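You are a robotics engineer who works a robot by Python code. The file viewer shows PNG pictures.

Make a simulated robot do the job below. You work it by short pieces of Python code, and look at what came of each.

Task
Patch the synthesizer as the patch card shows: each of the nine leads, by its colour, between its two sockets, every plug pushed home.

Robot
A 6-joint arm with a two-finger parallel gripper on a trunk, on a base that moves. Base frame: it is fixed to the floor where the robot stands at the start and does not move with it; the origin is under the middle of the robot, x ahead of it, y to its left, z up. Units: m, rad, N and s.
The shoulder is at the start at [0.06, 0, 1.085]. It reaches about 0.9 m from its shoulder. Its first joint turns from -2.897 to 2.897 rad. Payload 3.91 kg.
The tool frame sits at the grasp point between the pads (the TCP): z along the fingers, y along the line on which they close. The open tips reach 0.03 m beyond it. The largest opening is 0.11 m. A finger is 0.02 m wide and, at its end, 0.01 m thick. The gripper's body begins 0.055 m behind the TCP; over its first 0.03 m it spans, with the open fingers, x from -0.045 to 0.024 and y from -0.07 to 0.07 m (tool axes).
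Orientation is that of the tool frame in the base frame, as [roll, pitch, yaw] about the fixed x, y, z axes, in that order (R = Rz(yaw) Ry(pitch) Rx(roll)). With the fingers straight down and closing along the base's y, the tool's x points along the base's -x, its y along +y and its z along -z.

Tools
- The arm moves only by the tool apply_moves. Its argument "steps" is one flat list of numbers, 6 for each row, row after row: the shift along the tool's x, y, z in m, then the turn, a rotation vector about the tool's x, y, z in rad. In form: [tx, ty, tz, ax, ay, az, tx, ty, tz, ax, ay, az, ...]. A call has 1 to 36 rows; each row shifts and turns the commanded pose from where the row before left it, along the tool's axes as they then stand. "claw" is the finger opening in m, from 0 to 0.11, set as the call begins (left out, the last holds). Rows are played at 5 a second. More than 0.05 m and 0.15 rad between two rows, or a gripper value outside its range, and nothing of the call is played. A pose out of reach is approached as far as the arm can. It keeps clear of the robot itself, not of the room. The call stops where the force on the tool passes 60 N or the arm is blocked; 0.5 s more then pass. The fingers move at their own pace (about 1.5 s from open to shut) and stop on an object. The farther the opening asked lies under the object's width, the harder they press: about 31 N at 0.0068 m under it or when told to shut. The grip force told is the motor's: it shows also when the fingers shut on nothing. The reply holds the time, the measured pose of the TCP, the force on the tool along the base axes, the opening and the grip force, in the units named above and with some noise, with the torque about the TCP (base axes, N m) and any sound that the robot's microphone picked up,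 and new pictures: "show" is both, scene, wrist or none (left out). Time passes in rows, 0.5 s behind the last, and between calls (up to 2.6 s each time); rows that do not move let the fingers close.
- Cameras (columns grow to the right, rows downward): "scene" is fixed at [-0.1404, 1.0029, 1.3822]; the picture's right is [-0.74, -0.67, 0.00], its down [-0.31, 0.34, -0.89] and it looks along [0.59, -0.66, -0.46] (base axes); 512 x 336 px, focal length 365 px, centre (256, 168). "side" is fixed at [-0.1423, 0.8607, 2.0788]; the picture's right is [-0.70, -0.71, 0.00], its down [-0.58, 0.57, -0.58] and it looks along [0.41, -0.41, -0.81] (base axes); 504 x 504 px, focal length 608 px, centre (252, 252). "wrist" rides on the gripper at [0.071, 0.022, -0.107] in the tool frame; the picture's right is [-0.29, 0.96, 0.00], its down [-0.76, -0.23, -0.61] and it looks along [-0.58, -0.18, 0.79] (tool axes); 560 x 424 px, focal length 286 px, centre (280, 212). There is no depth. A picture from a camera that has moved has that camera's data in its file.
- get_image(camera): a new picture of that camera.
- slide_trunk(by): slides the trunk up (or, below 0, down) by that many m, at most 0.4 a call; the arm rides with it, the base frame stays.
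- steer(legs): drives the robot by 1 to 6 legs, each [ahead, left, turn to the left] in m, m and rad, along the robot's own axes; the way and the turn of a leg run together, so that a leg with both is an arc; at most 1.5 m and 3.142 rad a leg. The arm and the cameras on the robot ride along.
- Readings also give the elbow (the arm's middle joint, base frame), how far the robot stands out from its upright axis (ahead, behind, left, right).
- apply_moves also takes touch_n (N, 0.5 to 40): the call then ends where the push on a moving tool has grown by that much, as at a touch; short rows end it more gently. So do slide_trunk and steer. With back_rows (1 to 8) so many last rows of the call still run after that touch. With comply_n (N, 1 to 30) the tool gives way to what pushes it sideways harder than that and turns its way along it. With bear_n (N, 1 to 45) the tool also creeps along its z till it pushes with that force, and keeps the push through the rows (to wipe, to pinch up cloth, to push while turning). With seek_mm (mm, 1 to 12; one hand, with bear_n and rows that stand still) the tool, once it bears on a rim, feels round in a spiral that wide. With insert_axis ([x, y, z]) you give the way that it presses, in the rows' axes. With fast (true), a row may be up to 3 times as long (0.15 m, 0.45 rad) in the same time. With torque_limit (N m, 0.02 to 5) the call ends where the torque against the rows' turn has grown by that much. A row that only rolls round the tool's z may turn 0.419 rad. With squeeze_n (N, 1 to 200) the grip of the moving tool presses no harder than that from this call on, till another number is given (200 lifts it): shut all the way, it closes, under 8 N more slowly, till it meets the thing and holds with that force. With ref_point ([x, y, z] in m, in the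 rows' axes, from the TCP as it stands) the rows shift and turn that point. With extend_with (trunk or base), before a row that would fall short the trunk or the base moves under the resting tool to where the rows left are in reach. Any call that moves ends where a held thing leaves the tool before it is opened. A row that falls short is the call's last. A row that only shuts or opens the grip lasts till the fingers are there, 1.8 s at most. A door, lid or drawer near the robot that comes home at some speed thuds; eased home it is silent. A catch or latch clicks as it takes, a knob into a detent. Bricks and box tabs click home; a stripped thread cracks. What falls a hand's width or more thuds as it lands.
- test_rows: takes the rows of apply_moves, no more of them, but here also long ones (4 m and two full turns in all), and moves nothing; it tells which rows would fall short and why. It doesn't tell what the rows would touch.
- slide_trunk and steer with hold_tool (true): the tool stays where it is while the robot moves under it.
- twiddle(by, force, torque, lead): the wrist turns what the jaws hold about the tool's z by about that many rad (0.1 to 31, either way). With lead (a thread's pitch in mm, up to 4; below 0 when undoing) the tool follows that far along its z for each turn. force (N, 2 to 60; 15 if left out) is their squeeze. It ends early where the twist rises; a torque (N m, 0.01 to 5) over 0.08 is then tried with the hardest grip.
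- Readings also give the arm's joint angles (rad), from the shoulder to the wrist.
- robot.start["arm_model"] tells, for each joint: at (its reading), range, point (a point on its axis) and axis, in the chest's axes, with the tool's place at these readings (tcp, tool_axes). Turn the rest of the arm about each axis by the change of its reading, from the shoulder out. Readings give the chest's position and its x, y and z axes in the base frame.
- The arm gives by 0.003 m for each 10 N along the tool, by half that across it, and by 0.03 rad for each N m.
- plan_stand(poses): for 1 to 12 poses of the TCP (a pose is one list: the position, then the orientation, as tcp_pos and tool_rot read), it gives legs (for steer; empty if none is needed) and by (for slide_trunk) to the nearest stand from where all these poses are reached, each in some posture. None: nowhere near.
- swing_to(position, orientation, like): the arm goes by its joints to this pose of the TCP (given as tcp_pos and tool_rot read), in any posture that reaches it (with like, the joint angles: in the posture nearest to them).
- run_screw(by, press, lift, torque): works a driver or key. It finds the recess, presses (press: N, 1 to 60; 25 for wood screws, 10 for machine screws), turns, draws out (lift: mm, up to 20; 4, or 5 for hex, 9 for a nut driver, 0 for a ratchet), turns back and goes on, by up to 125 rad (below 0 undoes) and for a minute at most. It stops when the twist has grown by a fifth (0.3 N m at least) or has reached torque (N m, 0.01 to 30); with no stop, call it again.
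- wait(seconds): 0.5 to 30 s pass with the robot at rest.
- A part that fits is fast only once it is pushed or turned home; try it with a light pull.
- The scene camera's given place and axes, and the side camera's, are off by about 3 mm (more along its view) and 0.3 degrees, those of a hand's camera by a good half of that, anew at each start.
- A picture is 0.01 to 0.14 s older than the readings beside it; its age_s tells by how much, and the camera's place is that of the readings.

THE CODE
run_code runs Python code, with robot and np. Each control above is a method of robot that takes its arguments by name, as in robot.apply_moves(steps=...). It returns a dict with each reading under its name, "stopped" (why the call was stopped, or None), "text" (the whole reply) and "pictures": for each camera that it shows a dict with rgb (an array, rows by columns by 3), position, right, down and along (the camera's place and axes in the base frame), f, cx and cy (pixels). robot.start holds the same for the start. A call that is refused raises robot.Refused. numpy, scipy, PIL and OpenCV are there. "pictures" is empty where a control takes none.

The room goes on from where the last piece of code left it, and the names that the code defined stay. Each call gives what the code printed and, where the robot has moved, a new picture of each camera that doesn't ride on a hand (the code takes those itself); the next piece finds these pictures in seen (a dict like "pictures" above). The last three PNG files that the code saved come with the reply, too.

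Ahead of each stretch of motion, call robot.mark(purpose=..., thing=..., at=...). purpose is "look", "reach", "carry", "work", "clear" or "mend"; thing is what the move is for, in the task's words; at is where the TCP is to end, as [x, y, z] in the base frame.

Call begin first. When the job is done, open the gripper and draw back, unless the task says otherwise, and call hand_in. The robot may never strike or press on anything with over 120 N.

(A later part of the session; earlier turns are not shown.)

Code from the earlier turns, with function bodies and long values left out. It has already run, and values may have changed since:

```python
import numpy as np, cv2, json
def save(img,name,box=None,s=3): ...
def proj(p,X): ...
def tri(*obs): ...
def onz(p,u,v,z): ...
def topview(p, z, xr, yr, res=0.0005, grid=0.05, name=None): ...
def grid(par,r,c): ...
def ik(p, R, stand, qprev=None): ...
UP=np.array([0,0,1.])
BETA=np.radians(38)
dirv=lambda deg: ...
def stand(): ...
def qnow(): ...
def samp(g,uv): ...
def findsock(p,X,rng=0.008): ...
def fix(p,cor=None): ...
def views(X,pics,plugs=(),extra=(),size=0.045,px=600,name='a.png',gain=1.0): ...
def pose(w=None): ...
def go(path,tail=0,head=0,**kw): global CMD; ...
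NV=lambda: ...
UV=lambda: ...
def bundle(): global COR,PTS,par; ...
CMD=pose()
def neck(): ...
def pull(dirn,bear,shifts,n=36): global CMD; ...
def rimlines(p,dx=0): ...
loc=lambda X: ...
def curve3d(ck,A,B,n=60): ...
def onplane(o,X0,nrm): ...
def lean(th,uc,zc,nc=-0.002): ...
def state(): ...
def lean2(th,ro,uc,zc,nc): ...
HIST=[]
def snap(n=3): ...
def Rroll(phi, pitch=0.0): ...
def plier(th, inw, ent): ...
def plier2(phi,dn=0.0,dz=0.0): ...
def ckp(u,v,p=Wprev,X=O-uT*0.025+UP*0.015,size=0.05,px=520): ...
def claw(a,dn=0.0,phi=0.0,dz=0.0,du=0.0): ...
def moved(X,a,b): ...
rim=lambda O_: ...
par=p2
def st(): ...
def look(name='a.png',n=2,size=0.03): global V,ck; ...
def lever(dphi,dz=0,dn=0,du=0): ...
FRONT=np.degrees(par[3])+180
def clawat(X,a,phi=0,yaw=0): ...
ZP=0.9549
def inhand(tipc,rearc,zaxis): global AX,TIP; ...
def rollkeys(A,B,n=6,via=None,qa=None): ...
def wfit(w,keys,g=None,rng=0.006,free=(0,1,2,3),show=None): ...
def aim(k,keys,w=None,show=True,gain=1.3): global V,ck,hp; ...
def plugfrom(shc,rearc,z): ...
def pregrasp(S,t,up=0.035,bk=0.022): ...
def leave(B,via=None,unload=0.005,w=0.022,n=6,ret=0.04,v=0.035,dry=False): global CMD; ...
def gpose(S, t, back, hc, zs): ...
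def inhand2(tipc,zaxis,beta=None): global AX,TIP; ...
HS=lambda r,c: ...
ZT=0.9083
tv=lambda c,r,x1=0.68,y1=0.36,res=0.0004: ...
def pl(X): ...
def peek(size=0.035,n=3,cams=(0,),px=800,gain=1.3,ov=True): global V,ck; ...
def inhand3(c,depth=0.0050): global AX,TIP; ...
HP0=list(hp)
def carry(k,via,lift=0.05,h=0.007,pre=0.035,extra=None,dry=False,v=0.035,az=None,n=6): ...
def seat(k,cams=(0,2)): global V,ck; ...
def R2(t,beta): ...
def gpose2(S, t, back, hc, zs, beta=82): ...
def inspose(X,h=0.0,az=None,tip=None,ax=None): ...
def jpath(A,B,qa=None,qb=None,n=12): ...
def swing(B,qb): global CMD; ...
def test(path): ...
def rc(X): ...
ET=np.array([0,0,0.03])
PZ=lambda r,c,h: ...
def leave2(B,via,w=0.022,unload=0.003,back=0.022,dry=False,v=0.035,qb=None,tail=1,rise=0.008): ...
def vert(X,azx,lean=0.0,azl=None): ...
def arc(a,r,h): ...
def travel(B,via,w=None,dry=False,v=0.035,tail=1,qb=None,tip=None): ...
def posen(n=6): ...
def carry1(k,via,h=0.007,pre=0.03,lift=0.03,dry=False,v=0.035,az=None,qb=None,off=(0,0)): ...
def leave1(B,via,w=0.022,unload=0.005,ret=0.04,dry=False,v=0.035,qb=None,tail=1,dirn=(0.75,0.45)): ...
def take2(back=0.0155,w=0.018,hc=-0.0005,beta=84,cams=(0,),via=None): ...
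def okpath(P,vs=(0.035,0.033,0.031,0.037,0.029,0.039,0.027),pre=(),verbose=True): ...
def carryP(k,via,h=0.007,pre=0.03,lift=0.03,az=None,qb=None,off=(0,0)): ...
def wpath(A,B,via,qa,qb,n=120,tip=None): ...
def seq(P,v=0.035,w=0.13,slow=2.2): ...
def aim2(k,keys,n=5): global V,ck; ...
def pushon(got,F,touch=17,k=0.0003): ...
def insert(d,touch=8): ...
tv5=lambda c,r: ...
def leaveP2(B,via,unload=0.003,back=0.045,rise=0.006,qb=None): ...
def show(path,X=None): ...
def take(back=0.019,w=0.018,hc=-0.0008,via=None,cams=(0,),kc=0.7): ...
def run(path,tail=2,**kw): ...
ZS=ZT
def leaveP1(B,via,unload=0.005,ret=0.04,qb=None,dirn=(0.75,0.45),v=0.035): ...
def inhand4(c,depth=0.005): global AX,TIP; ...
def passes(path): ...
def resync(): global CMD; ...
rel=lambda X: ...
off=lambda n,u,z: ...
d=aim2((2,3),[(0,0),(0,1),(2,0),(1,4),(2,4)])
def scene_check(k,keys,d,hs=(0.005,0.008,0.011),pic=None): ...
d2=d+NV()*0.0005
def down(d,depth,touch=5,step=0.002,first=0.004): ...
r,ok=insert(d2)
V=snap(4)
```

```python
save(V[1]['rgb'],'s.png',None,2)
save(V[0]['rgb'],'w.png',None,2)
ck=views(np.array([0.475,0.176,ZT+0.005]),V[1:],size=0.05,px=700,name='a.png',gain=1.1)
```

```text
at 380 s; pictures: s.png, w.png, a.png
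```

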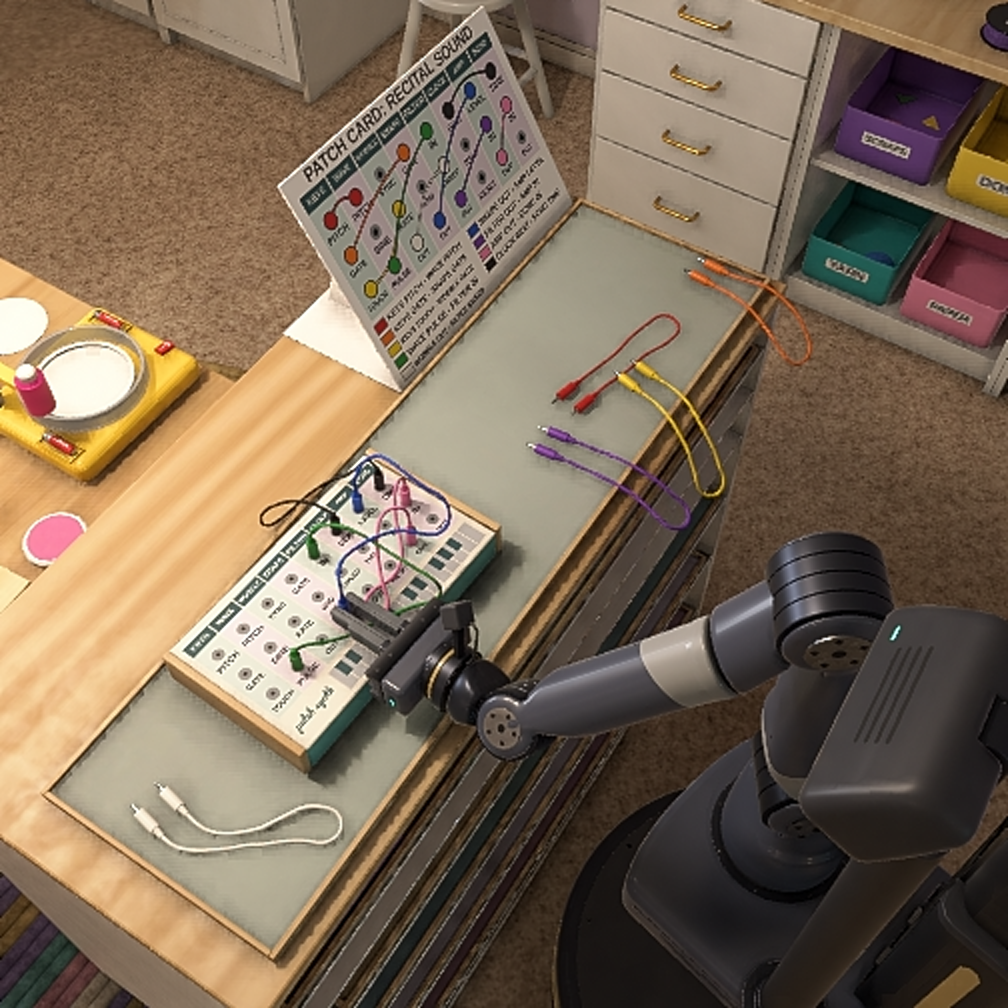

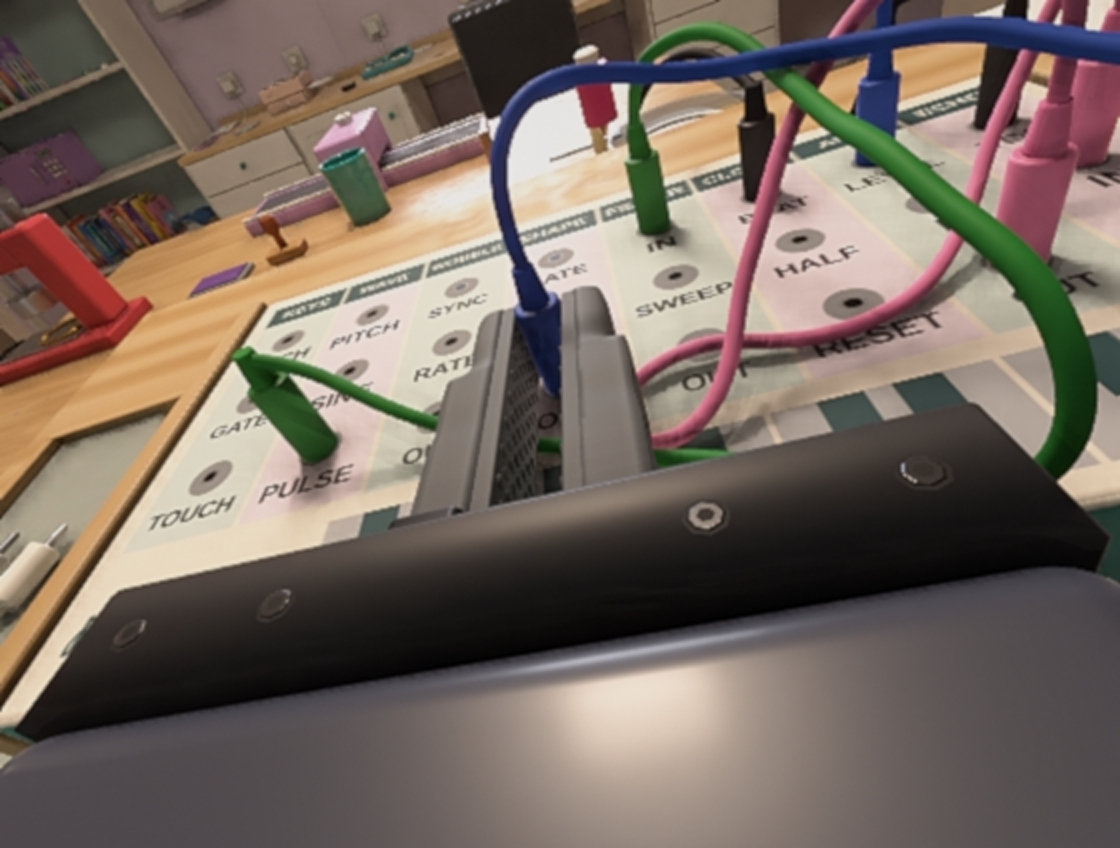

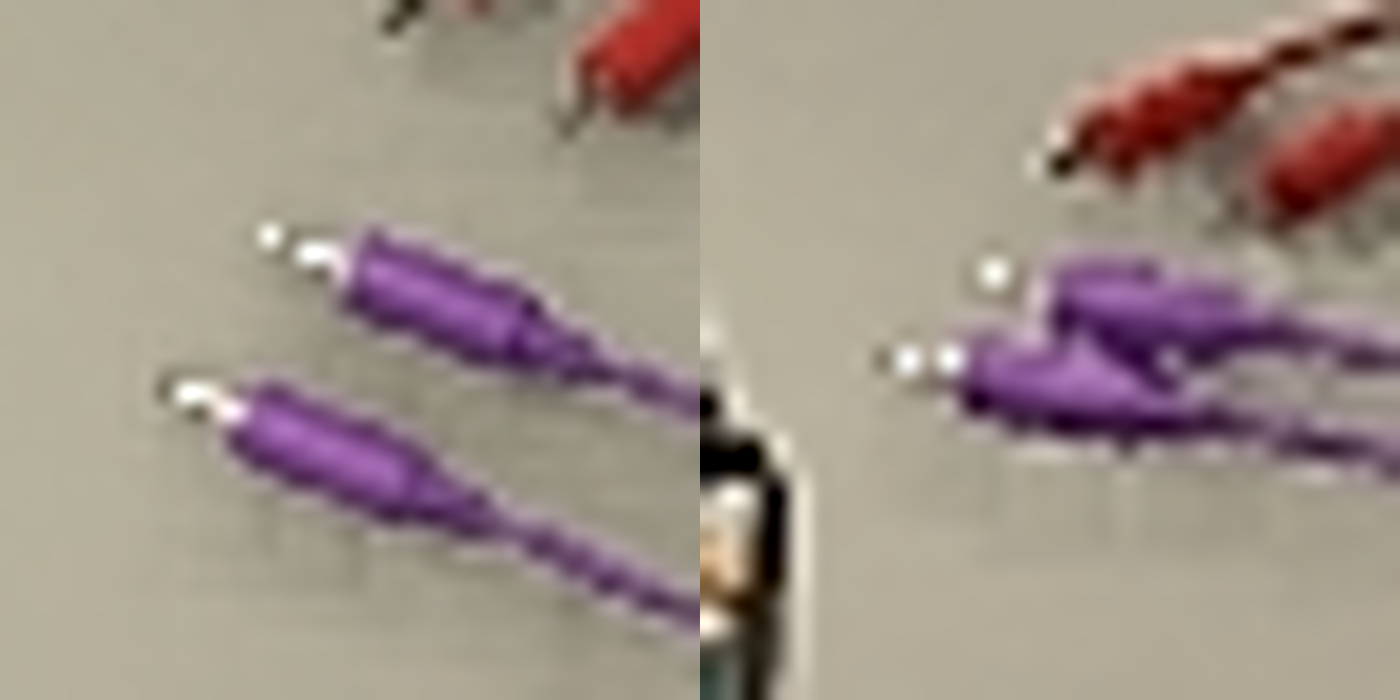

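```python
for a,b in [((238,415),(965,372)),((420,492),(1140,395)),((165,385),(885,357)),((355,272),(1050,290)),((530,335),(1230,308)),((258,232),(972,272)),((690,607),(1390,465))]:
    print(tri(ck(*a),ck(*b)))
print(ZT+0.0052)
S,t=plugfrom(ck(238,415),ck(420,492),ZT+0.0052)
S2,t2=plugfrom(ck(355,272),ck(530,335),ZT+0.0052)
```

```text
(array([0.4793, 0.1945, 0.9151]), [0.0002, 0.0002])
(array([0.4519, 0.1884, 0.9178]), [0.0009, 0.0009])
(array([0.4903, 0.1981, 0.9152]), [0.0001, 0.0001])
(array([0.4856, 0.1657, 0.9161]), [0.0005, 0.0005])
(array([0.4595, 0.1581, 0.9186]), [0.0006, 0.0006])
(array([0.4985, 0.1698, 0.9166]), [0.001, 0.001])
(array([0.4165, 0.1748, 0.9131]), [0.0031, 0.0031])
0.9135
S [0.4803 0.1937 0.9135] az 16.9 len 28.3
S [0.4865 0.164  0.9135] az 20.3 len 26.6
at 380 s; pictures: none, as the robot has not moved
```

```python
H=PZ(1,6,0)
ck=views(H+UP*0.03,V,size=0.07,px=660,name='a.png',gain=1.1,extra=[([H+UP*z for z in np.arange(0,0.101,0.02)],(255,0,0))])
```

```text
at 380 s; pictures: a.png
```

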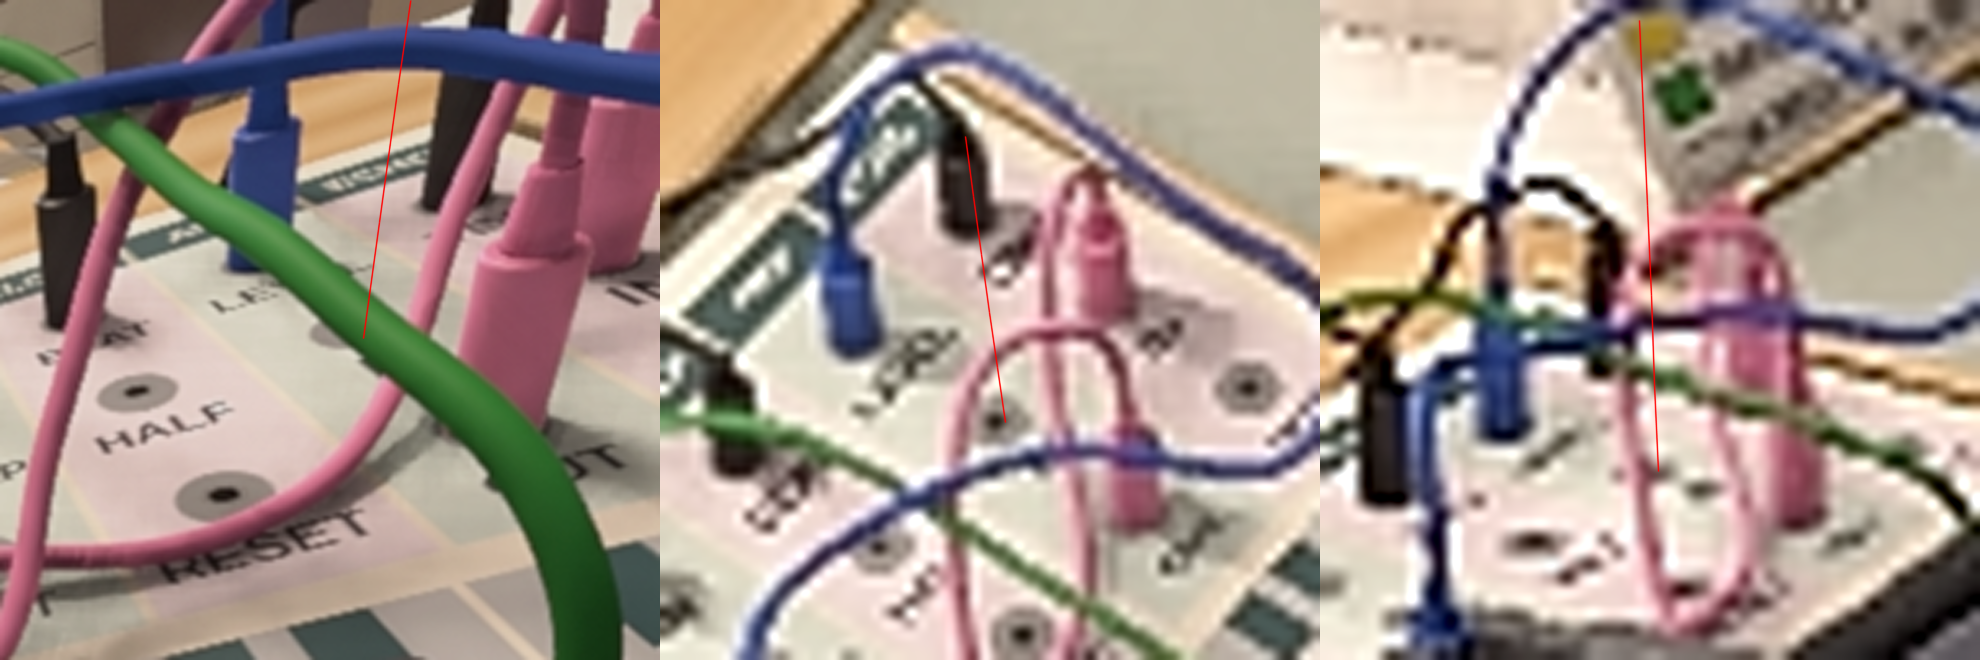

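```python
def pr(name,A,B):
    print(name,[ (rc(X).tolist(),e[0]) for X,e in curve3d(ck,A,B,n=150)])
# pink from (2,6): side vs scene
pr('pinkA',[(1125,400),(1115,350),(1075,328),(1010,335),(970,375),(952,440),(952,540),(962,640)],[(1795,380),(1785,290),(1760,235),(1710,220),(1660,240),(1628,285),(1630,400),(1648,520),(1670,615)])
pr('pinkB',[(1085,178),(1055,205),(1047,280),(1055,390),(1075,490),(1088,570),(1075,640)],[(1735,205),(1722,230),(1715,320),(1718,430),(1742,500),(1742,570),(1700,620)])
pr('green',[(680,415),(780,425),(860,465),(950,520),(1050,590),(1150,645)],[(1330,305),(1420,295),(1510,315),(1600,350),(1720,395),(1850,435),(1930,475),(1975,520)])
pr('blue',[(755,630),(800,560),(900,500),(1000,460),(1100,450),(1200,468),(1280,462)],[(1425,450),(1425,385),(1480,355),(1600,335),(1700,315),(1780,315),(1900,330),(1975,300)])
pr('blue2',[(835,200),(870,100),(950,50),(1050,100),(1150,185),(1300,290)],[(1495,250),(1500,170),(1540,75),(1620,10),(1700,5),(1800,45),(1975,130)])
```

```text
pinkA [([1.9, 6.1, 37.3], 0.0), ([1.8, 6.1, 48.5], 0.0001), ([1.7, 5.9, 62.5], 0.0001), ([1.5, 5.7, 63.8], 0.0), ([1.4, 5.4, 59.1], 0.0), ([1.7, 5.0, 63.7], 0.0), ([2.3, 4.3, 83.5], 0.0), ([3.0, 3.6, 104.9], 0.0)]
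pinkB [([0.0, 7.9, -22.5], 0.0), ([0.9, 6.7, 44.6], 0.0011), ([1.4, 6.2, 56.4], 0.001), ([1.5, 6.0, 28.4], 0.0), ([1.7, 5.8, 8.6], 0.0), ([1.9, 5.6, -6.4], 0.0006), ([2.3, 5.1, 8.1], 0.0002)]
green [([0.3, 4.4, 56.1], 0.0001), ([0.8, 4.6, 57.5], 0.0002), ([1.3, 4.7, 56.6], 0.0), ([1.9, 4.7, 53.7], 0.0002), ([2.5, 4.7, 52.0], 0.0), ([3.1, 4.8, 50.1], 0.0)]
blue [([1.4, 3.6, 49.0], 0.0), ([1.5, 4.0, 60.9], 0.0002), ([1.6, 4.6, 56.7], 0.0002), ([1.9, 5.1, 55.9], 0.0001), ([2.2, 5.5, 55.1], 0.0002), ([2.7, 5.7, 53.4], 0.0), ([3.1, 5.9, 58.9], 0.0001)]
blue2 [([0.1, 5.9, 59.9], 0.0), ([0.1, 6.3, 75.3], 0.0), ([0.5, 6.6, 91.0], 0.0), ([1.2, 6.5, 96.6], 0.0002), ([1.9, 6.4, 94.3], 0.0001), ([2.8, 6.5, 86.0], 0.0004)]
at 380 s; pictures: none, as the robot has not moved
```

```python
ZS=ZT
S=np.array([0.4797,0.1941,ZT+0.0052]); t=dirv(15)
B=gpose(S,t,0.034,0.026,ZS)
st_=stand(); print(qnow()); print([np.round(q,2) for q in ik(*B,st_)])
TIP1=np.array([0.0125,0,0.0525]); AX1=np.array([np.sin(BETA),0,np.cos(BETA)])
for da in (0,-45,-60,-75,-90,-100):
    E=inspose(grid(HP0,1,6),0.007,az=FRONT+da,tip=TIP1,ax=AX1); print(da,[np.round(q,2).tolist() for q in ik(*E,st_)])
```

```text
[-0.787  0.243  1.963  0.969 -0.806  2.417]
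[array([0.43, 0.06, 1.81, 0.88, 0.7 , 1.92]), array([ 0.43,  0.06,  1.81, -2.26, -0.7 , -1.22])]
0 [[-0.34, 0.19, 1.41, -0.14, 0.89, 0.24], [-0.34, 0.19, 1.41, 3.0, -0.89, -2.91]]
-45 [[-0.55, 0.39, 1.17, -0.62, 1.35, 1.25], [-0.55, 0.39, 1.17, 2.52, -1.35, -1.89]]
-60 [[-0.57, 0.5, 1.02, -0.66, 1.55, 1.45], [-0.57, 0.5, 1.02, 2.48, -1.55, -1.69]]
-75 [[-0.57, 0.62, 0.84, -0.67, 1.76, 1.62], [-0.57, 0.62, 0.84, 2.47, -1.76, -1.52]]
-90 [[-0.55, 0.75, 0.63, -0.66, 1.97, 1.77], [-0.55, 0.75, 0.63, 2.48, -1.97, -1.37]]
-100 [[-0.53, 0.84, 0.46, -0.66, 2.11, 1.85], [-0.53, 0.84, 0.46, 2.48, -2.11, -1.29]]
at 380 s; pictures: none, as the robot has not moved
```

```python
print([ (j['range']) for j in robot.start['arm_model']['joints']] if 'joints' in robot.start['arm_model'] else robot.start['arm_model'].keys())
via=[PZ(3.3,3.0,0.12),PZ(3.0,5.5,0.19),np.array([0.44,0.22,1.06])]
path=leaveP2(B,via,unload=0.005,back=0.04,rise=0.008,qb=ik(*B,st_)[0]); print(len(path)); show(path)
```

```text
dict_keys(['at', 'range', 'point', 'axis', 'slides', 'tcp', 'tool_axes'])
25
rows 24 ok True qend [0.43 0.06 1.81 0.88 0.7  1.92] min|q6| 0.02 maxstep [0.09 0.1  0.04 0.05 0.14 0.06]
[[ 0.24  0.23  0.19 -0.   -0.15 -0.22 -0.25 -0.27 -0.26 -0.24 -0.18 -0.05  0.06]
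 [ 0.97  0.99  1.03  1.05  0.99  0.97  0.97  0.97  0.97  0.97  0.95  0.91  0.88]
 [-0.81 -0.78 -0.8  -0.65 -0.38 -0.2  -0.08  0.02  0.13  0.24  0.39  0.58  0.7 ]
 [ 2.42  2.39  2.36  2.24  2.13  2.1   2.09  2.09  2.09  2.09  2.06  1.98  1.92]]
[[1.9, 3.0, 7.6], [1.9, 3.0, 12.6], [2.3, 3.0, 16.0], [3.1, 3.2, 63.7], [3.1, 4.3, 110.5], [3.2, 5.4, 126.2], [3.2, 6.3, 128.3], [3.2, 7.2, 124.4], [3.2, 8.0, 115.6], [3.2, 9.0, 99.9], [3.2, 10.1, 71.9], [3.2, 11.3, 24.8], [3.1, 11.7, -12.7]]
body low [-28, -23, -20, 25, 69, 87, 92, 92, 88, 79, 61, 30, 4]
every row is in reach
at 380 s; pictures: scene, side
```

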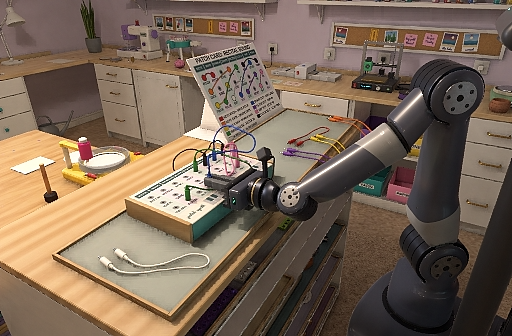

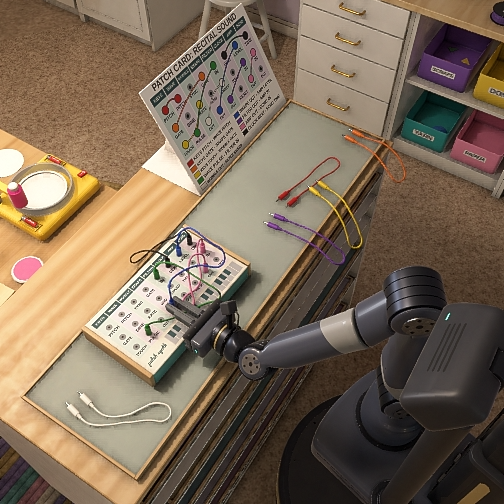

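```python
via=[PZ(3.0,3.0,0.13),PZ(1.3,5.5,0.20),np.array([0.49,0.22,1.07])]
path=leaveP2(B,via,unload=0.005,back=0.04,rise=0.008,qb=ik(*B,st_)[0]); print(len(path)); show(path)
THING='purple lead'
if passes(path):
    robot.mark(purpose='reach',thing='purple lead, first plug',at=[float(x) for x in B[0]])
    r=run(path,tail=1,claw=0.021)
    peek()
```

```text
26
rows 25 ok True qend [0.43 0.06 1.81 0.88 0.7  1.92] min|q6| 0.00 maxstep [0.09 0.08 0.04 0.05 0.13 0.06]
[[ 0.24  0.23  0.19  0.02 -0.08 -0.12 -0.14 -0.15 -0.14 -0.13 -0.11 -0.05  0.04]
 [ 0.97  0.99  1.03  1.05  0.99  0.97  0.97  0.97  0.97  0.97  0.96  0.93  0.89]
 [-0.81 -0.78 -0.8  -0.67 -0.42 -0.23 -0.11 -0.    0.1   0.2   0.33  0.49  0.67]
 [ 2.42  2.39  2.36  2.25  2.14  2.1   2.09  2.09  2.09  2.09  2.08  2.02  1.94]]
[[1.9, 3.0, 7.6], [1.9, 3.0, 12.6], [2.3, 3.0, 15.9], [2.9, 3.2, 63.5], [2.5, 4.1, 113.4], [2.3, 5.2, 133.0], [2.2, 6.2, 137.2], [2.1, 7.0, 134.7], [2.1, 7.8, 127.3], [2.1, 8.7, 114.1], [2.3, 9.8, 91.3], [2.6, 10.9, 52.0], [3.0, 11.7, -1.3]]
body low [-28, -23, -20, 25, 72, 93, 100, 101, 98, 91, 76, 49, 12]
every row is in reach
rows 25 ok True qend [0.43 0.06 1.81 0.88 0.7  1.92] min|q6| 0.00 maxstep [0.09 0.08 0.04 0.05 0.13 0.06]
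t 385.7 tcp [0.4295, 0.1825, 0.9579] F [-0.3, -0.5, -0.5] M [0.0, -0.01, 0.01] w 0.0216 ff 0.0 q [0.422, 0.058, 0.0, 1.82, 0.89, 0.688, 1.925] stop None
  >> ["joints allow a turn about the tool's z of: [1.047, -4.887]"]
  err mm [ 1.2  0.4 -1.4] rot [ 0.001 -0.001 -0.008]
corner [-32.7  -0.1  24.6]
at 386 s; pictures: scene, side, a.png
```

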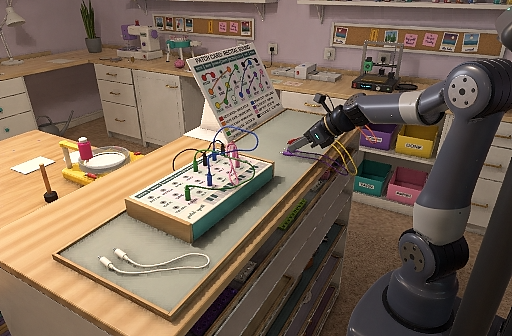

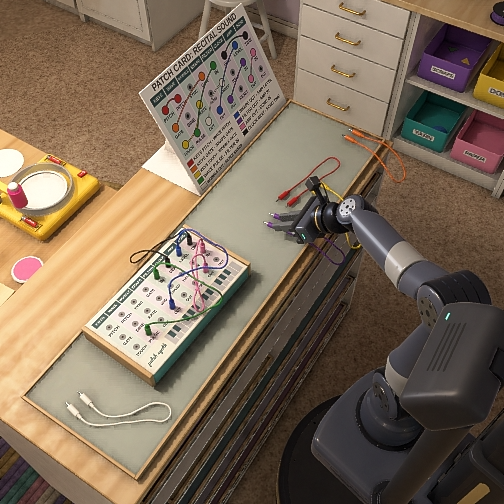

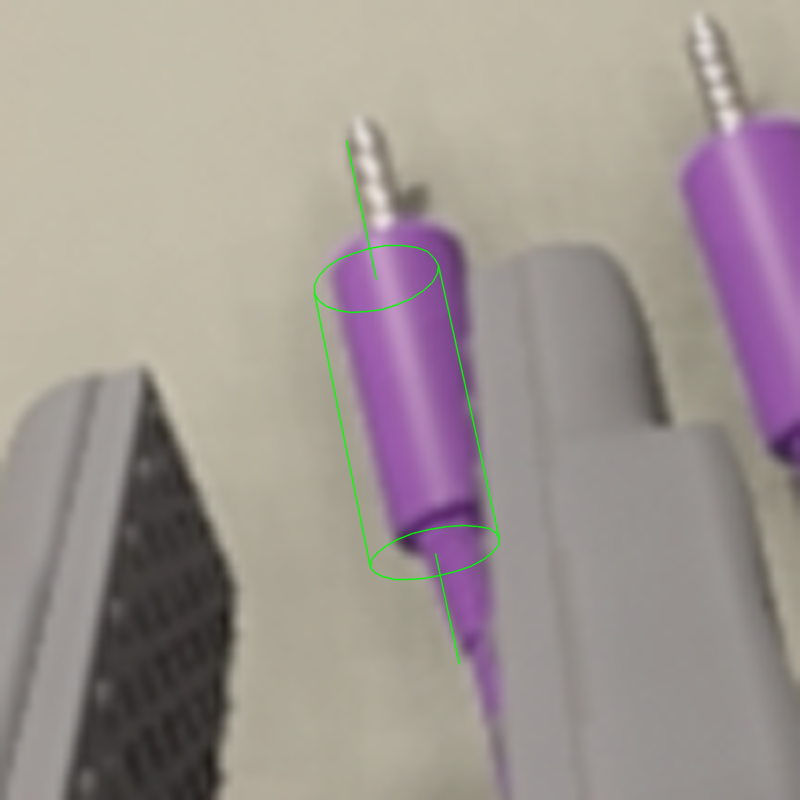

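```python
ckw=ck
cks=views(np.array([0.475,0.176,ZT+0.005]),HIST[-2][1:],size=0.05,px=700,name='b.png',gain=1.1)
for a,b in [((398,255),(238,415)),((447,522),(420,492)),((360,122),(165,385))]:
    print(tri(ckw(*a),cks(*b)))
plugfrom(ckw(398,255),ckw(447,522),ZT+0.0052)
print(onz(*ckw(360,122),ZT+0.0052), onz(*ckw(416,192),ZT))
ck=views(S-t*0.012,V,size=0.04,px=600,name='a.png',gain=1.2)
```

```text
(array([0.482 , 0.1926, 0.9118]), [0.0007, 0.0007])
(array([0.455 , 0.1858, 0.9142]), [0.0019, 0.0019])
(array([0.4931, 0.1964, 0.9133]), [0.0017, 0.0017])
S [0.4819 0.1922 0.9135] az 13.2 len 25.3
[0.4949 0.1965 0.9135] [0.4906 0.1923 0.9083]
at 386 s; pictures: b.png, a.png
```

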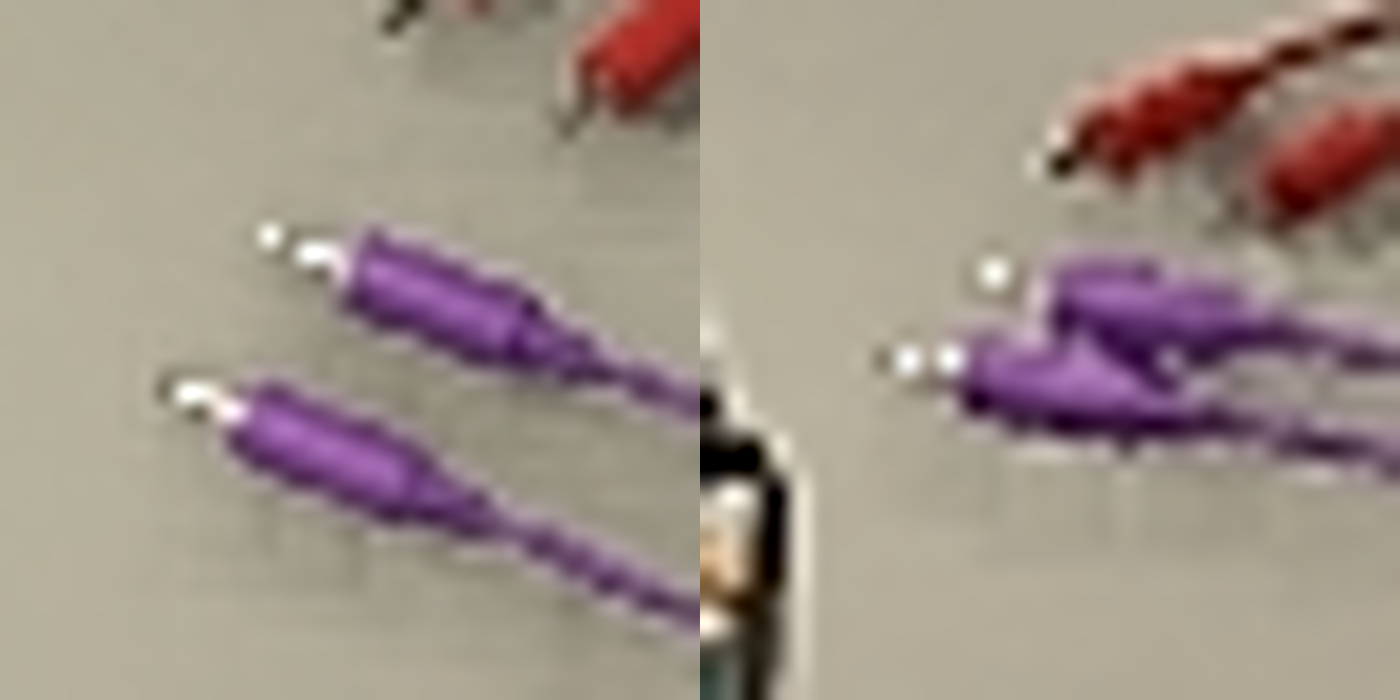

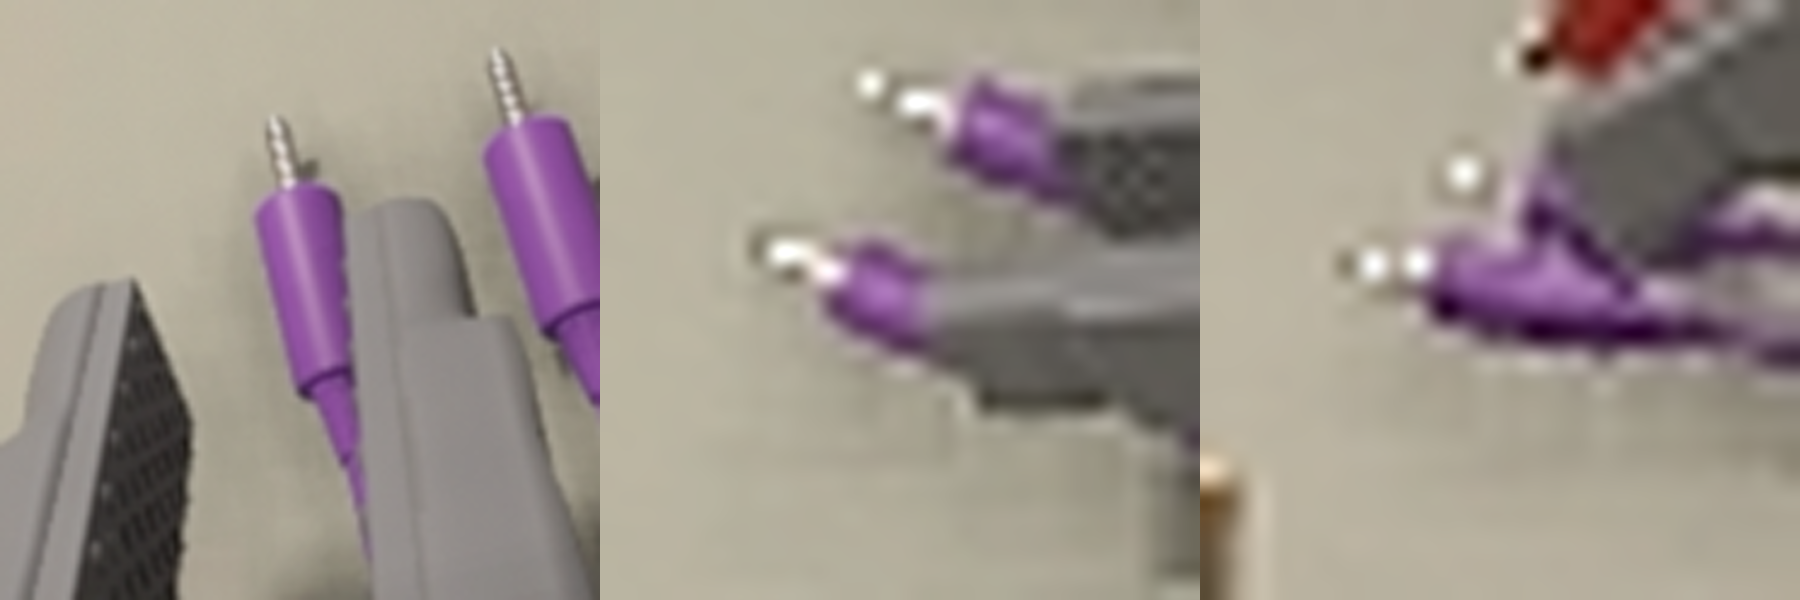

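```python
S=np.array([0.4819,0.1922,ZT+0.0052]); t=dirv(14)
robot.mark(purpose='reach',thing='purple lead, first plug',at=[float(x) for x in gpose(S,t,0.019,-0.0008,ZS)[0]])
take(back=0.019,w=0.018)
```

```text
offset [ 1.2  0.4 -1.4]
rows 6 ok True qend [0.4  0.12 1.83 0.95 0.62 1.86] min|q6| 0.62 maxstep [0.01 0.01 0.01 0.02 0.02 0.02]
t 387.2 tcp [0.4463, 0.1834, 0.9346] F [0.1, 0.0, 2.9] M [-0.05, -0.08, 0.01] w 0.0184 ff 0.0 q [0.398, 0.126, 0.0, 1.831, 0.96, 0.614, 1.852] stop None
  >> ["joints allow a turn about the tool's z of: [1.047, -4.887]"]
  err mm [ 1.6  0.4 -0.2] rot [ 0.001 -0.001  0.001]
t 387.7 tcp [0.4462, 0.1839, 0.9346] F [-0.2, 0.0, 5.2] M [-0.01, -0.11, 0.03] w 0.0108 ff 31.0 q [0.393, 0.122, 0.0, 1.836, 0.962, 0.6, 1.857] stop None
  >> ['mean force: [-0.23, -0.08, 3.62]', "joints allow a turn about the tool's z of: [1.047, -4.887]"]
corner [-18.5  -0.4  -0.3]
at 388 s; pictures: scene, side, a.png
```

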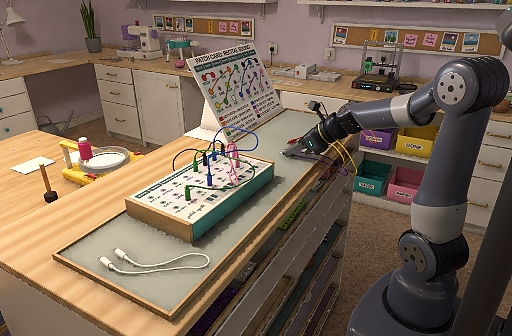

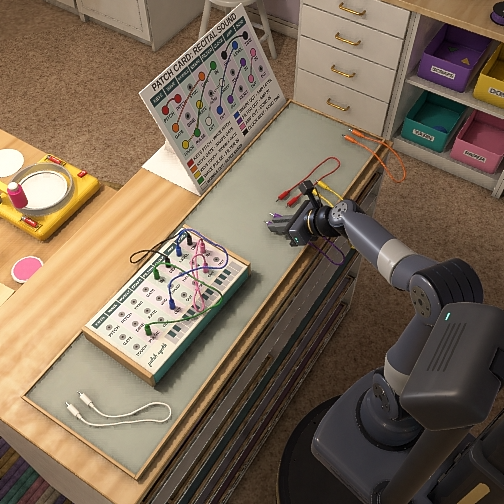

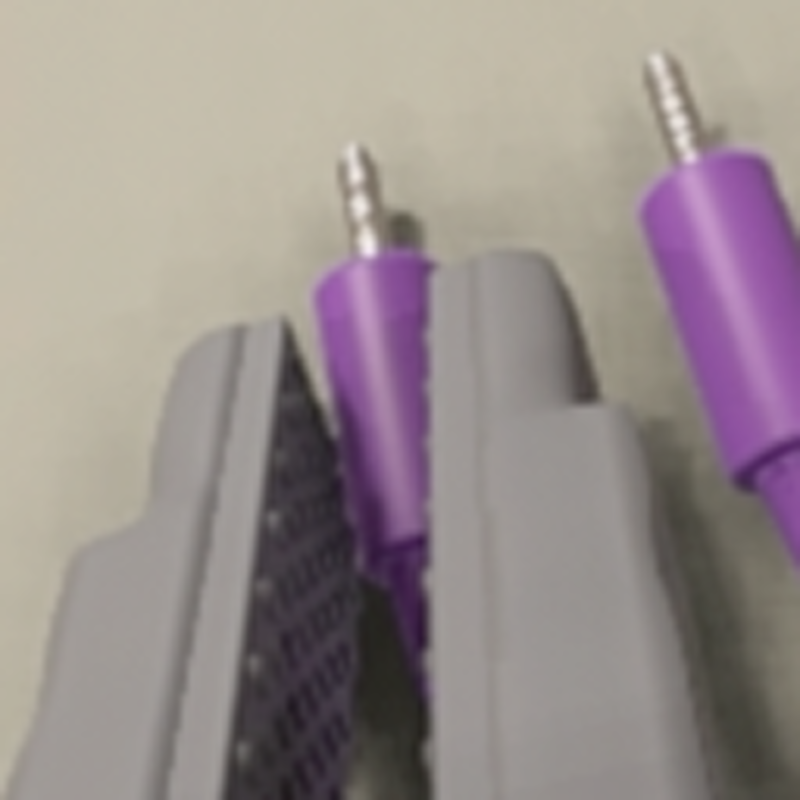

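```python
inhand3(ck(354,148),depth=0.0052)
k=(1,6)
via=[np.array([0.45,0.19,1.16]),np.array([0.45,0.36,1.22]),PZ(0.9,5.9,0.16)]
P=carryP(k,via,h=0.007,pre=0.075,az=FRONT-75,off=(0.002,0.002))
path=seq(P); print(len(path)); show(path,TIP)
```

```text
TIP [13.7 -0.5 51.8] beyond low corner 19.5
25
rows 24 ok True qend [-0.57  0.62  0.84 -0.67  1.76  1.62] min|q6| 0.60 maxstep [0.08 0.08 0.15 0.09 0.09 0.08]
[[ 0.12  0.05 -0.03 -0.07 -0.07 -0.02  0.05  0.16  0.3   0.44  0.6   0.64  0.62]
 [ 0.96  0.81  0.68  0.53  0.39  0.23  0.07 -0.11 -0.29 -0.46 -0.63 -0.69 -0.67]
 [ 0.6   0.71  0.82  0.93  1.05  1.18  1.31  1.46  1.6   1.75  1.89  1.86  1.76]
 [ 1.86  1.98  1.93  1.88  1.83  1.78  1.72  1.66  1.6   1.54  1.48  1.54  1.62]]
[[2.0, 11.7, -41.2], [2.1, 11.7, 8.8], [2.4, 11.4, 73.3], [2.5, 10.8, 125.2], [2.5, 10.1, 163.2], [2.4, 9.2, 186.8], [2.1, 8.2, 195.1], [1.8, 7.3, 187.3], [1.4, 6.6, 165.0], [1.1, 6.2, 133.0], [1.0, 6.0, 97.7], [1.0, 6.0, 46.4], [1.0, 6.0, 6.1]]
body low [-21, 26, 88, 136, 174, 203, 224, 232, 221, 200, 173, 124, 83]
every row is in reach
at 388 s; pictures: scene, side
```

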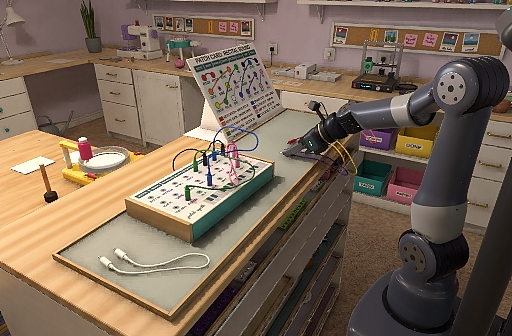

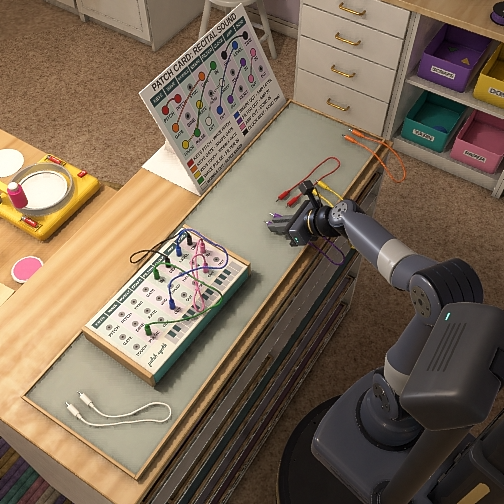

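```python
robot.mark(purpose='carry',thing='purple lead, first plug to AMP IN',at=[float(x) for x in path[-1][0]])
r=run(path)
hp=list(HP0); V=snap(3); save(V[0]['rgb'],'w.png',None,2)
d=aim(k,[(1,5),(1,4),(2,5),(1,6)])
```

```text
rows 24 ok True qend [-0.57  0.62  0.84 -0.67  1.76  1.62] min|q6| 0.60 maxstep [0.08 0.08 0.15 0.09 0.09 0.08]
t 393.0 tcp [0.4901, 0.4341, 1.0085] F [1.2, 0.8, 0.2] M [0.0, 0.0, 0.02] w 0.0108 ff 31.6 q [-0.571, 0.62, 0.0, 0.84, -0.663, 1.752, 1.627] stop None
  >> ['mean force: [0.75, 0.74, -0.13]', "joints allow a turn about the tool's z of: [1.222, -4.538]"]
  err mm [ 0.8  2.9 -2.7] rot [ 0.004  0.002 -0.002]
[((1, 5), 73, [0.1, -0.1]), ((2, 5), 54, [-0.0, 0.1]), ((1, 6), 49, [-0.1, -0.0])]
[0.4834 0.5085 0.953  0.1708 0.038  0.038 ]
hole-tip n,u,z [ 0.75 -1.99 -5.24] axis [-0.002  0.004]
at 394 s; pictures: scene, side, w.png, a.png
```

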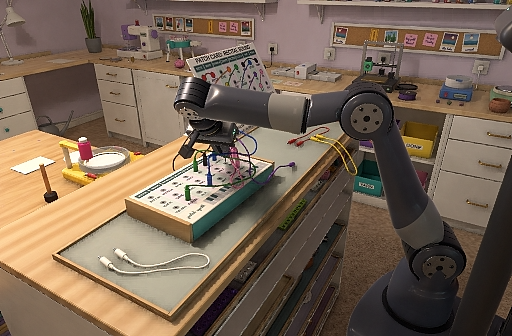

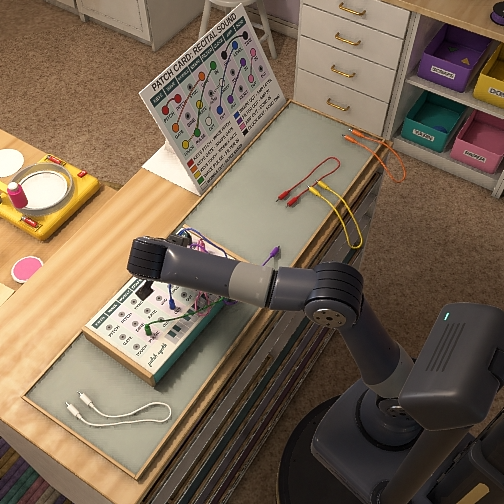

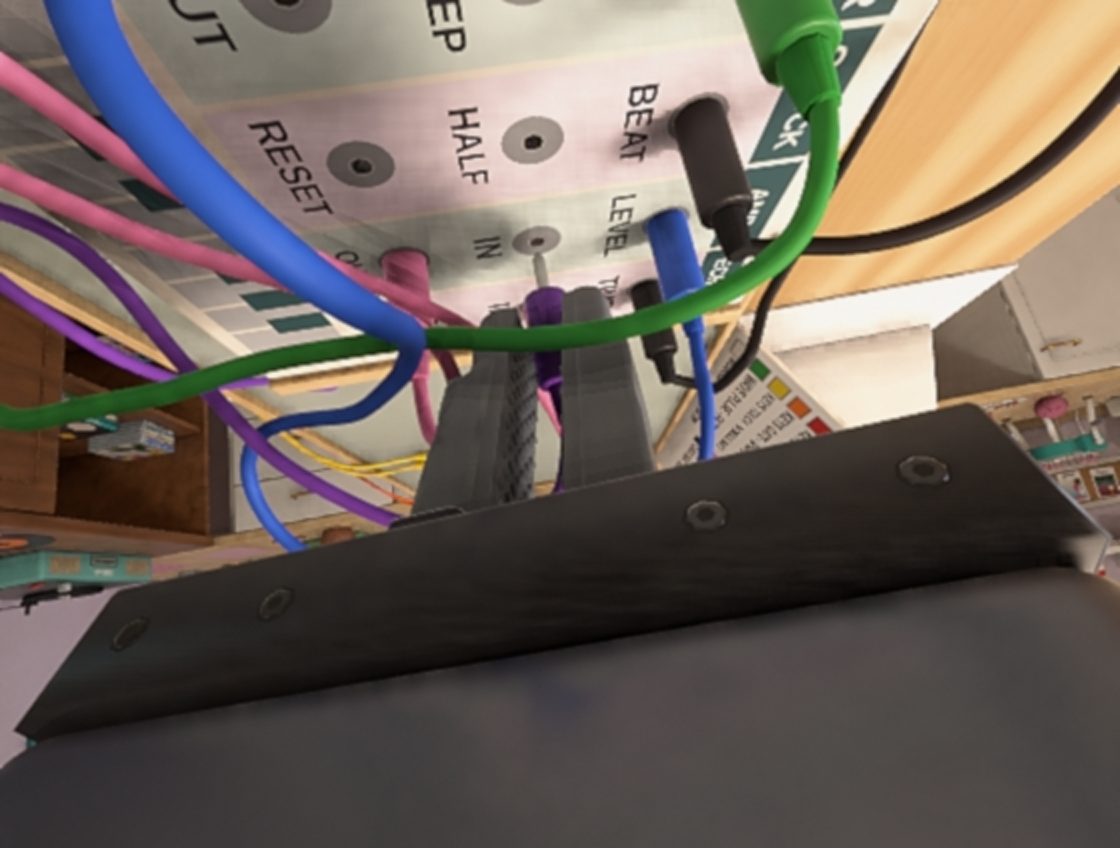

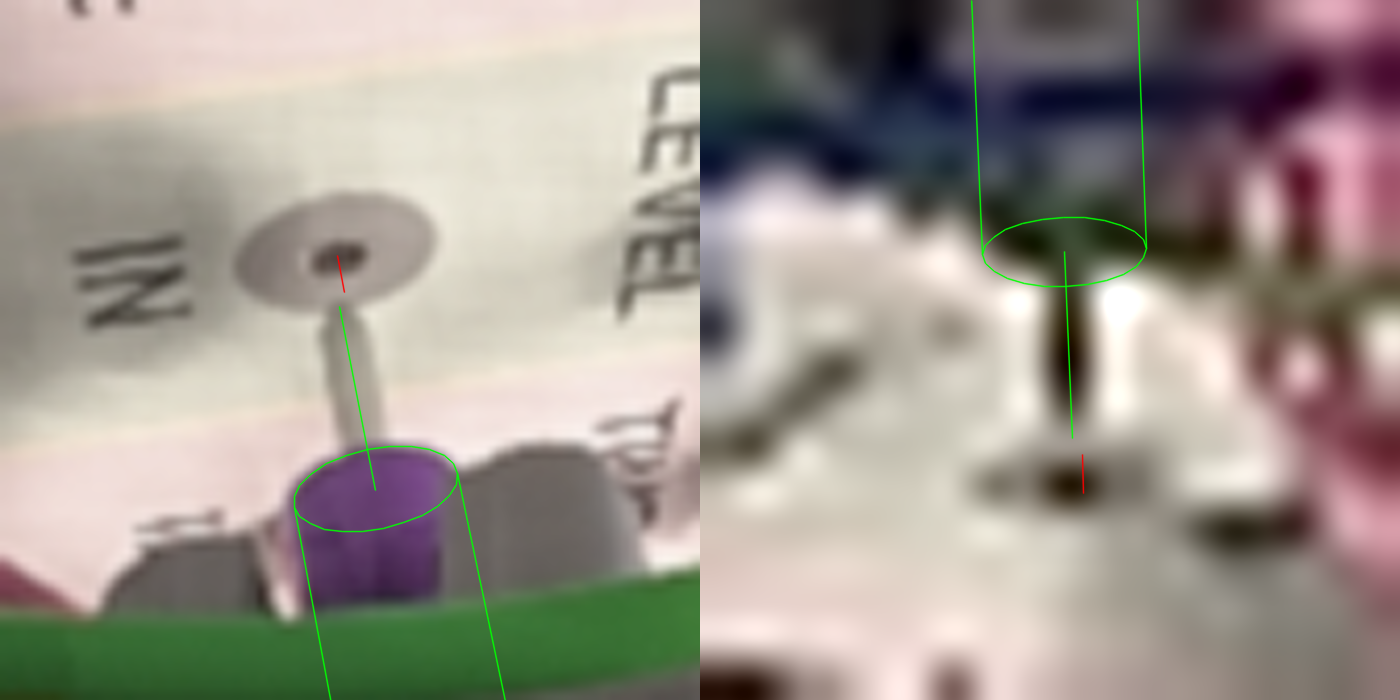

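```python
p_,R_=pose(V[0]); tipw=p_+R_@TIP
for z in (0.953,0.9535,0.954,0.9545):
    g=list(HP0); g[2]=z; h_=wfit(V[0],[(1,5),(2,5),(1,6)],g=g,rng=0.004,free=(0,1,3)); dd=grid(h_,*k)-tipw
    print(z,np.round([dd@NV()*1e3,dd@UV()*1e3,dd[2]*1e3],2),'scene right %.2f'%(dd@fix(V[2])['right']*1e3))
f2=fix(V[2]); g2=V[2]['rgb'].astype(float).mean(2)
uv,s_=findsock(f2,grid(par,*k),0.003); print(uv-proj(f2,grid(par,*k)),s_)
o=uv-proj(f2,grid(par,*k))
for h in (0.009,0.012,0.015):
    ns=np.arange(-5,5.01,0.2); val=np.array([samp(g2,proj(f2,np.array([grid(par,*k)+f2['right']*n/1e3+UP*(h+dz) for dz in(-0.001,0,0.001)]))+o).mean() for n in ns]); print(h,ns[val.argmin()].round(2),val.min())
```

```text
[((1, 5), 72, [0.1, -0.1]), ((2, 5), 53, [-0.0, 0.1]), ((1, 6), 49, [-0.1, -0.0])]
[0.4833 0.5086 0.953  0.1722 0.038  0.038 ]
0.953 [ 0.8  -1.91 -5.19] scene right 0.37
[((1, 5), 72, [0.4, -0.1]), ((2, 5), 54, [-0.3, 0.1]), ((1, 6), 49, [0.0, 0.2])]
[0.4834 0.5091 0.9535 0.1704 0.038  0.038 ]
0.9535 [ 0.75 -1.38 -4.69] scene right 0.12
[((1, 5), 73, [0.4, -0.1]), ((2, 5), 54, [-0.6, 0.1]), ((1, 6), 49, [0.1, 0.4])]
[0.4834 0.5097 0.954  0.169  0.038  0.038 ]
0.954 [ 0.69 -0.84 -4.19] scene right -0.13
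[((1, 5), 73, [0.4, -0.1]), ((2, 5), 54, [-1.0, 0.1]), ((1, 6), 50, [0.1, 0.6])]
[0.4833 0.5102 0.9545 0.1678 0.038  0.038 ]
0.9545 [ 0.61 -0.3  -3.69] scene right -0.35
[-0.5502 -0.1458] 39.94790421113032
0.009 0.0 14.363368423986978
0.012 0.0 20.885939376029427
0.015 0.2 38.336665314211096
at 394 s; pictures: none, as the robot has not moved
```

```python
d=NV()*0.00065+UV()*-0.0013+UP*-0.0046
robot.mark(purpose='work',thing='purple lead, push plug into AMP IN',at=[float(x) for x in CMD[0]+d-UP*0.0135])
r,ok=insert(d); print(ok)
seat(k)
```

```text
rows 7 ok True qend [-0.57  0.62  0.88 -0.66  1.72  1.64] min|q6| 1.72 maxstep [0.01 0.   0.01 0.   0.01 0.01]
t 395.9 tcp [0.4907, 0.4326, 0.9979] F [-2.0, 0.5, 2.6] M [-0.02, 0.03, -0.07] w 0.0108 ff 31.4 q [-0.565, 0.621, 0.0, 0.871, -0.661, 1.724, 1.642] stop None
  >> ["joints allow a turn about the tool's z of: [1.222, -4.538]"]
  err mm [ 1.6  2.2 -0.9] rot [ 0.004  0.003 -0.002]
depth 6.2
rows 7 ok True qend [-0.57  0.62  0.92 -0.66  1.69  1.67] min|q6| 1.69 maxstep [0.   0.   0.01 0.   0.01 0.  ]
t 398.7 tcp [0.4899, 0.4339, 0.9886] F [0.3, 1.1, 15.1] M [-0.23, -0.05, 0.0] w 0.0107 ff 30.6 q [-0.569, 0.621, 0.0, 0.902, -0.667, 1.698, 1.665] stop None
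  >> ["joints allow a turn about the tool's z of: [1.222, -4.538]", 'heard: snap']
  err mm [0.2 1.  4.1] rot [-0.003 -0.007 -0.003]
depth 15.0
True
at 402 s; pictures: scene, side, a.png
```

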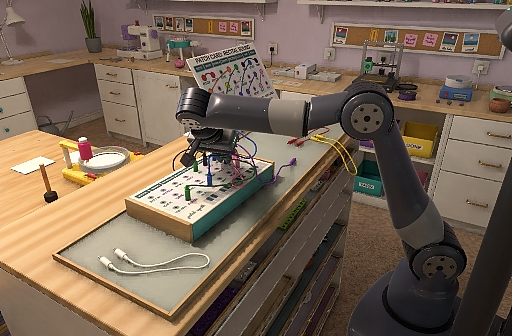

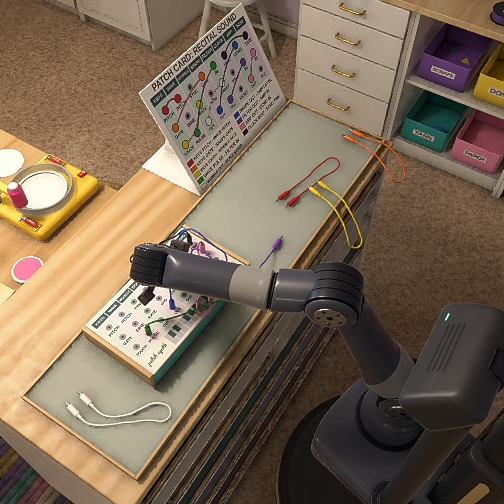

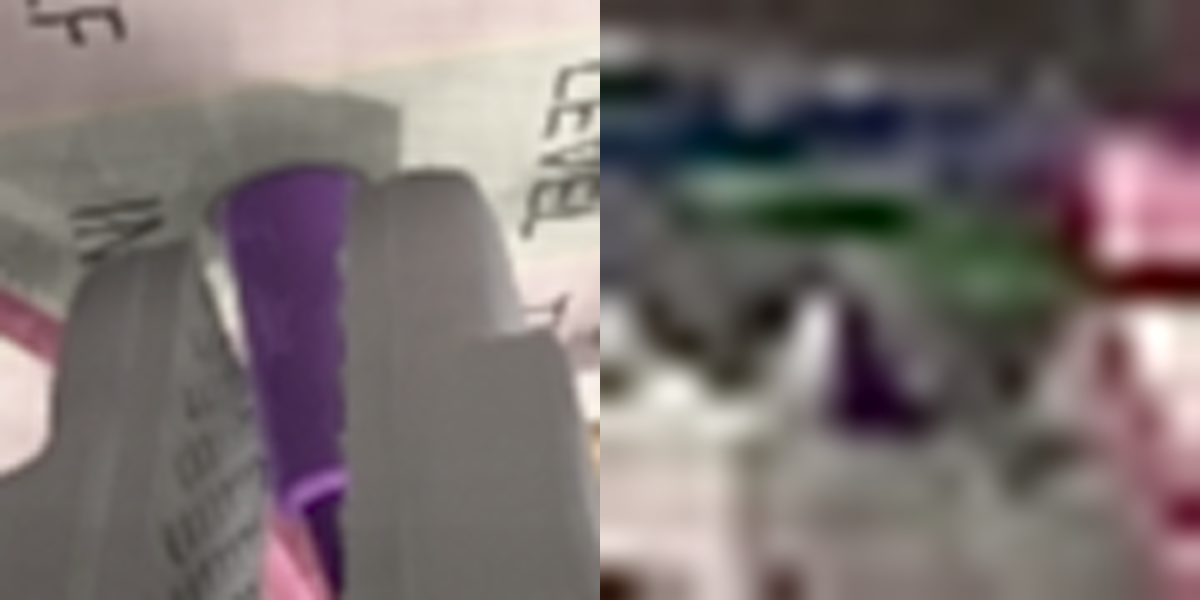

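```python
X0=onz(fix(V[1]),277,244,ZT+0.005); print(X0)
ck=views(X0,V[1:],size=0.07,px=700,name='a.png',gain=1.1); save(V[0]['rgb'],'w.png',None,2)
```

```text
[0.4222 0.2212 0.9133]
at 402 s; pictures: a.png, w.png
```

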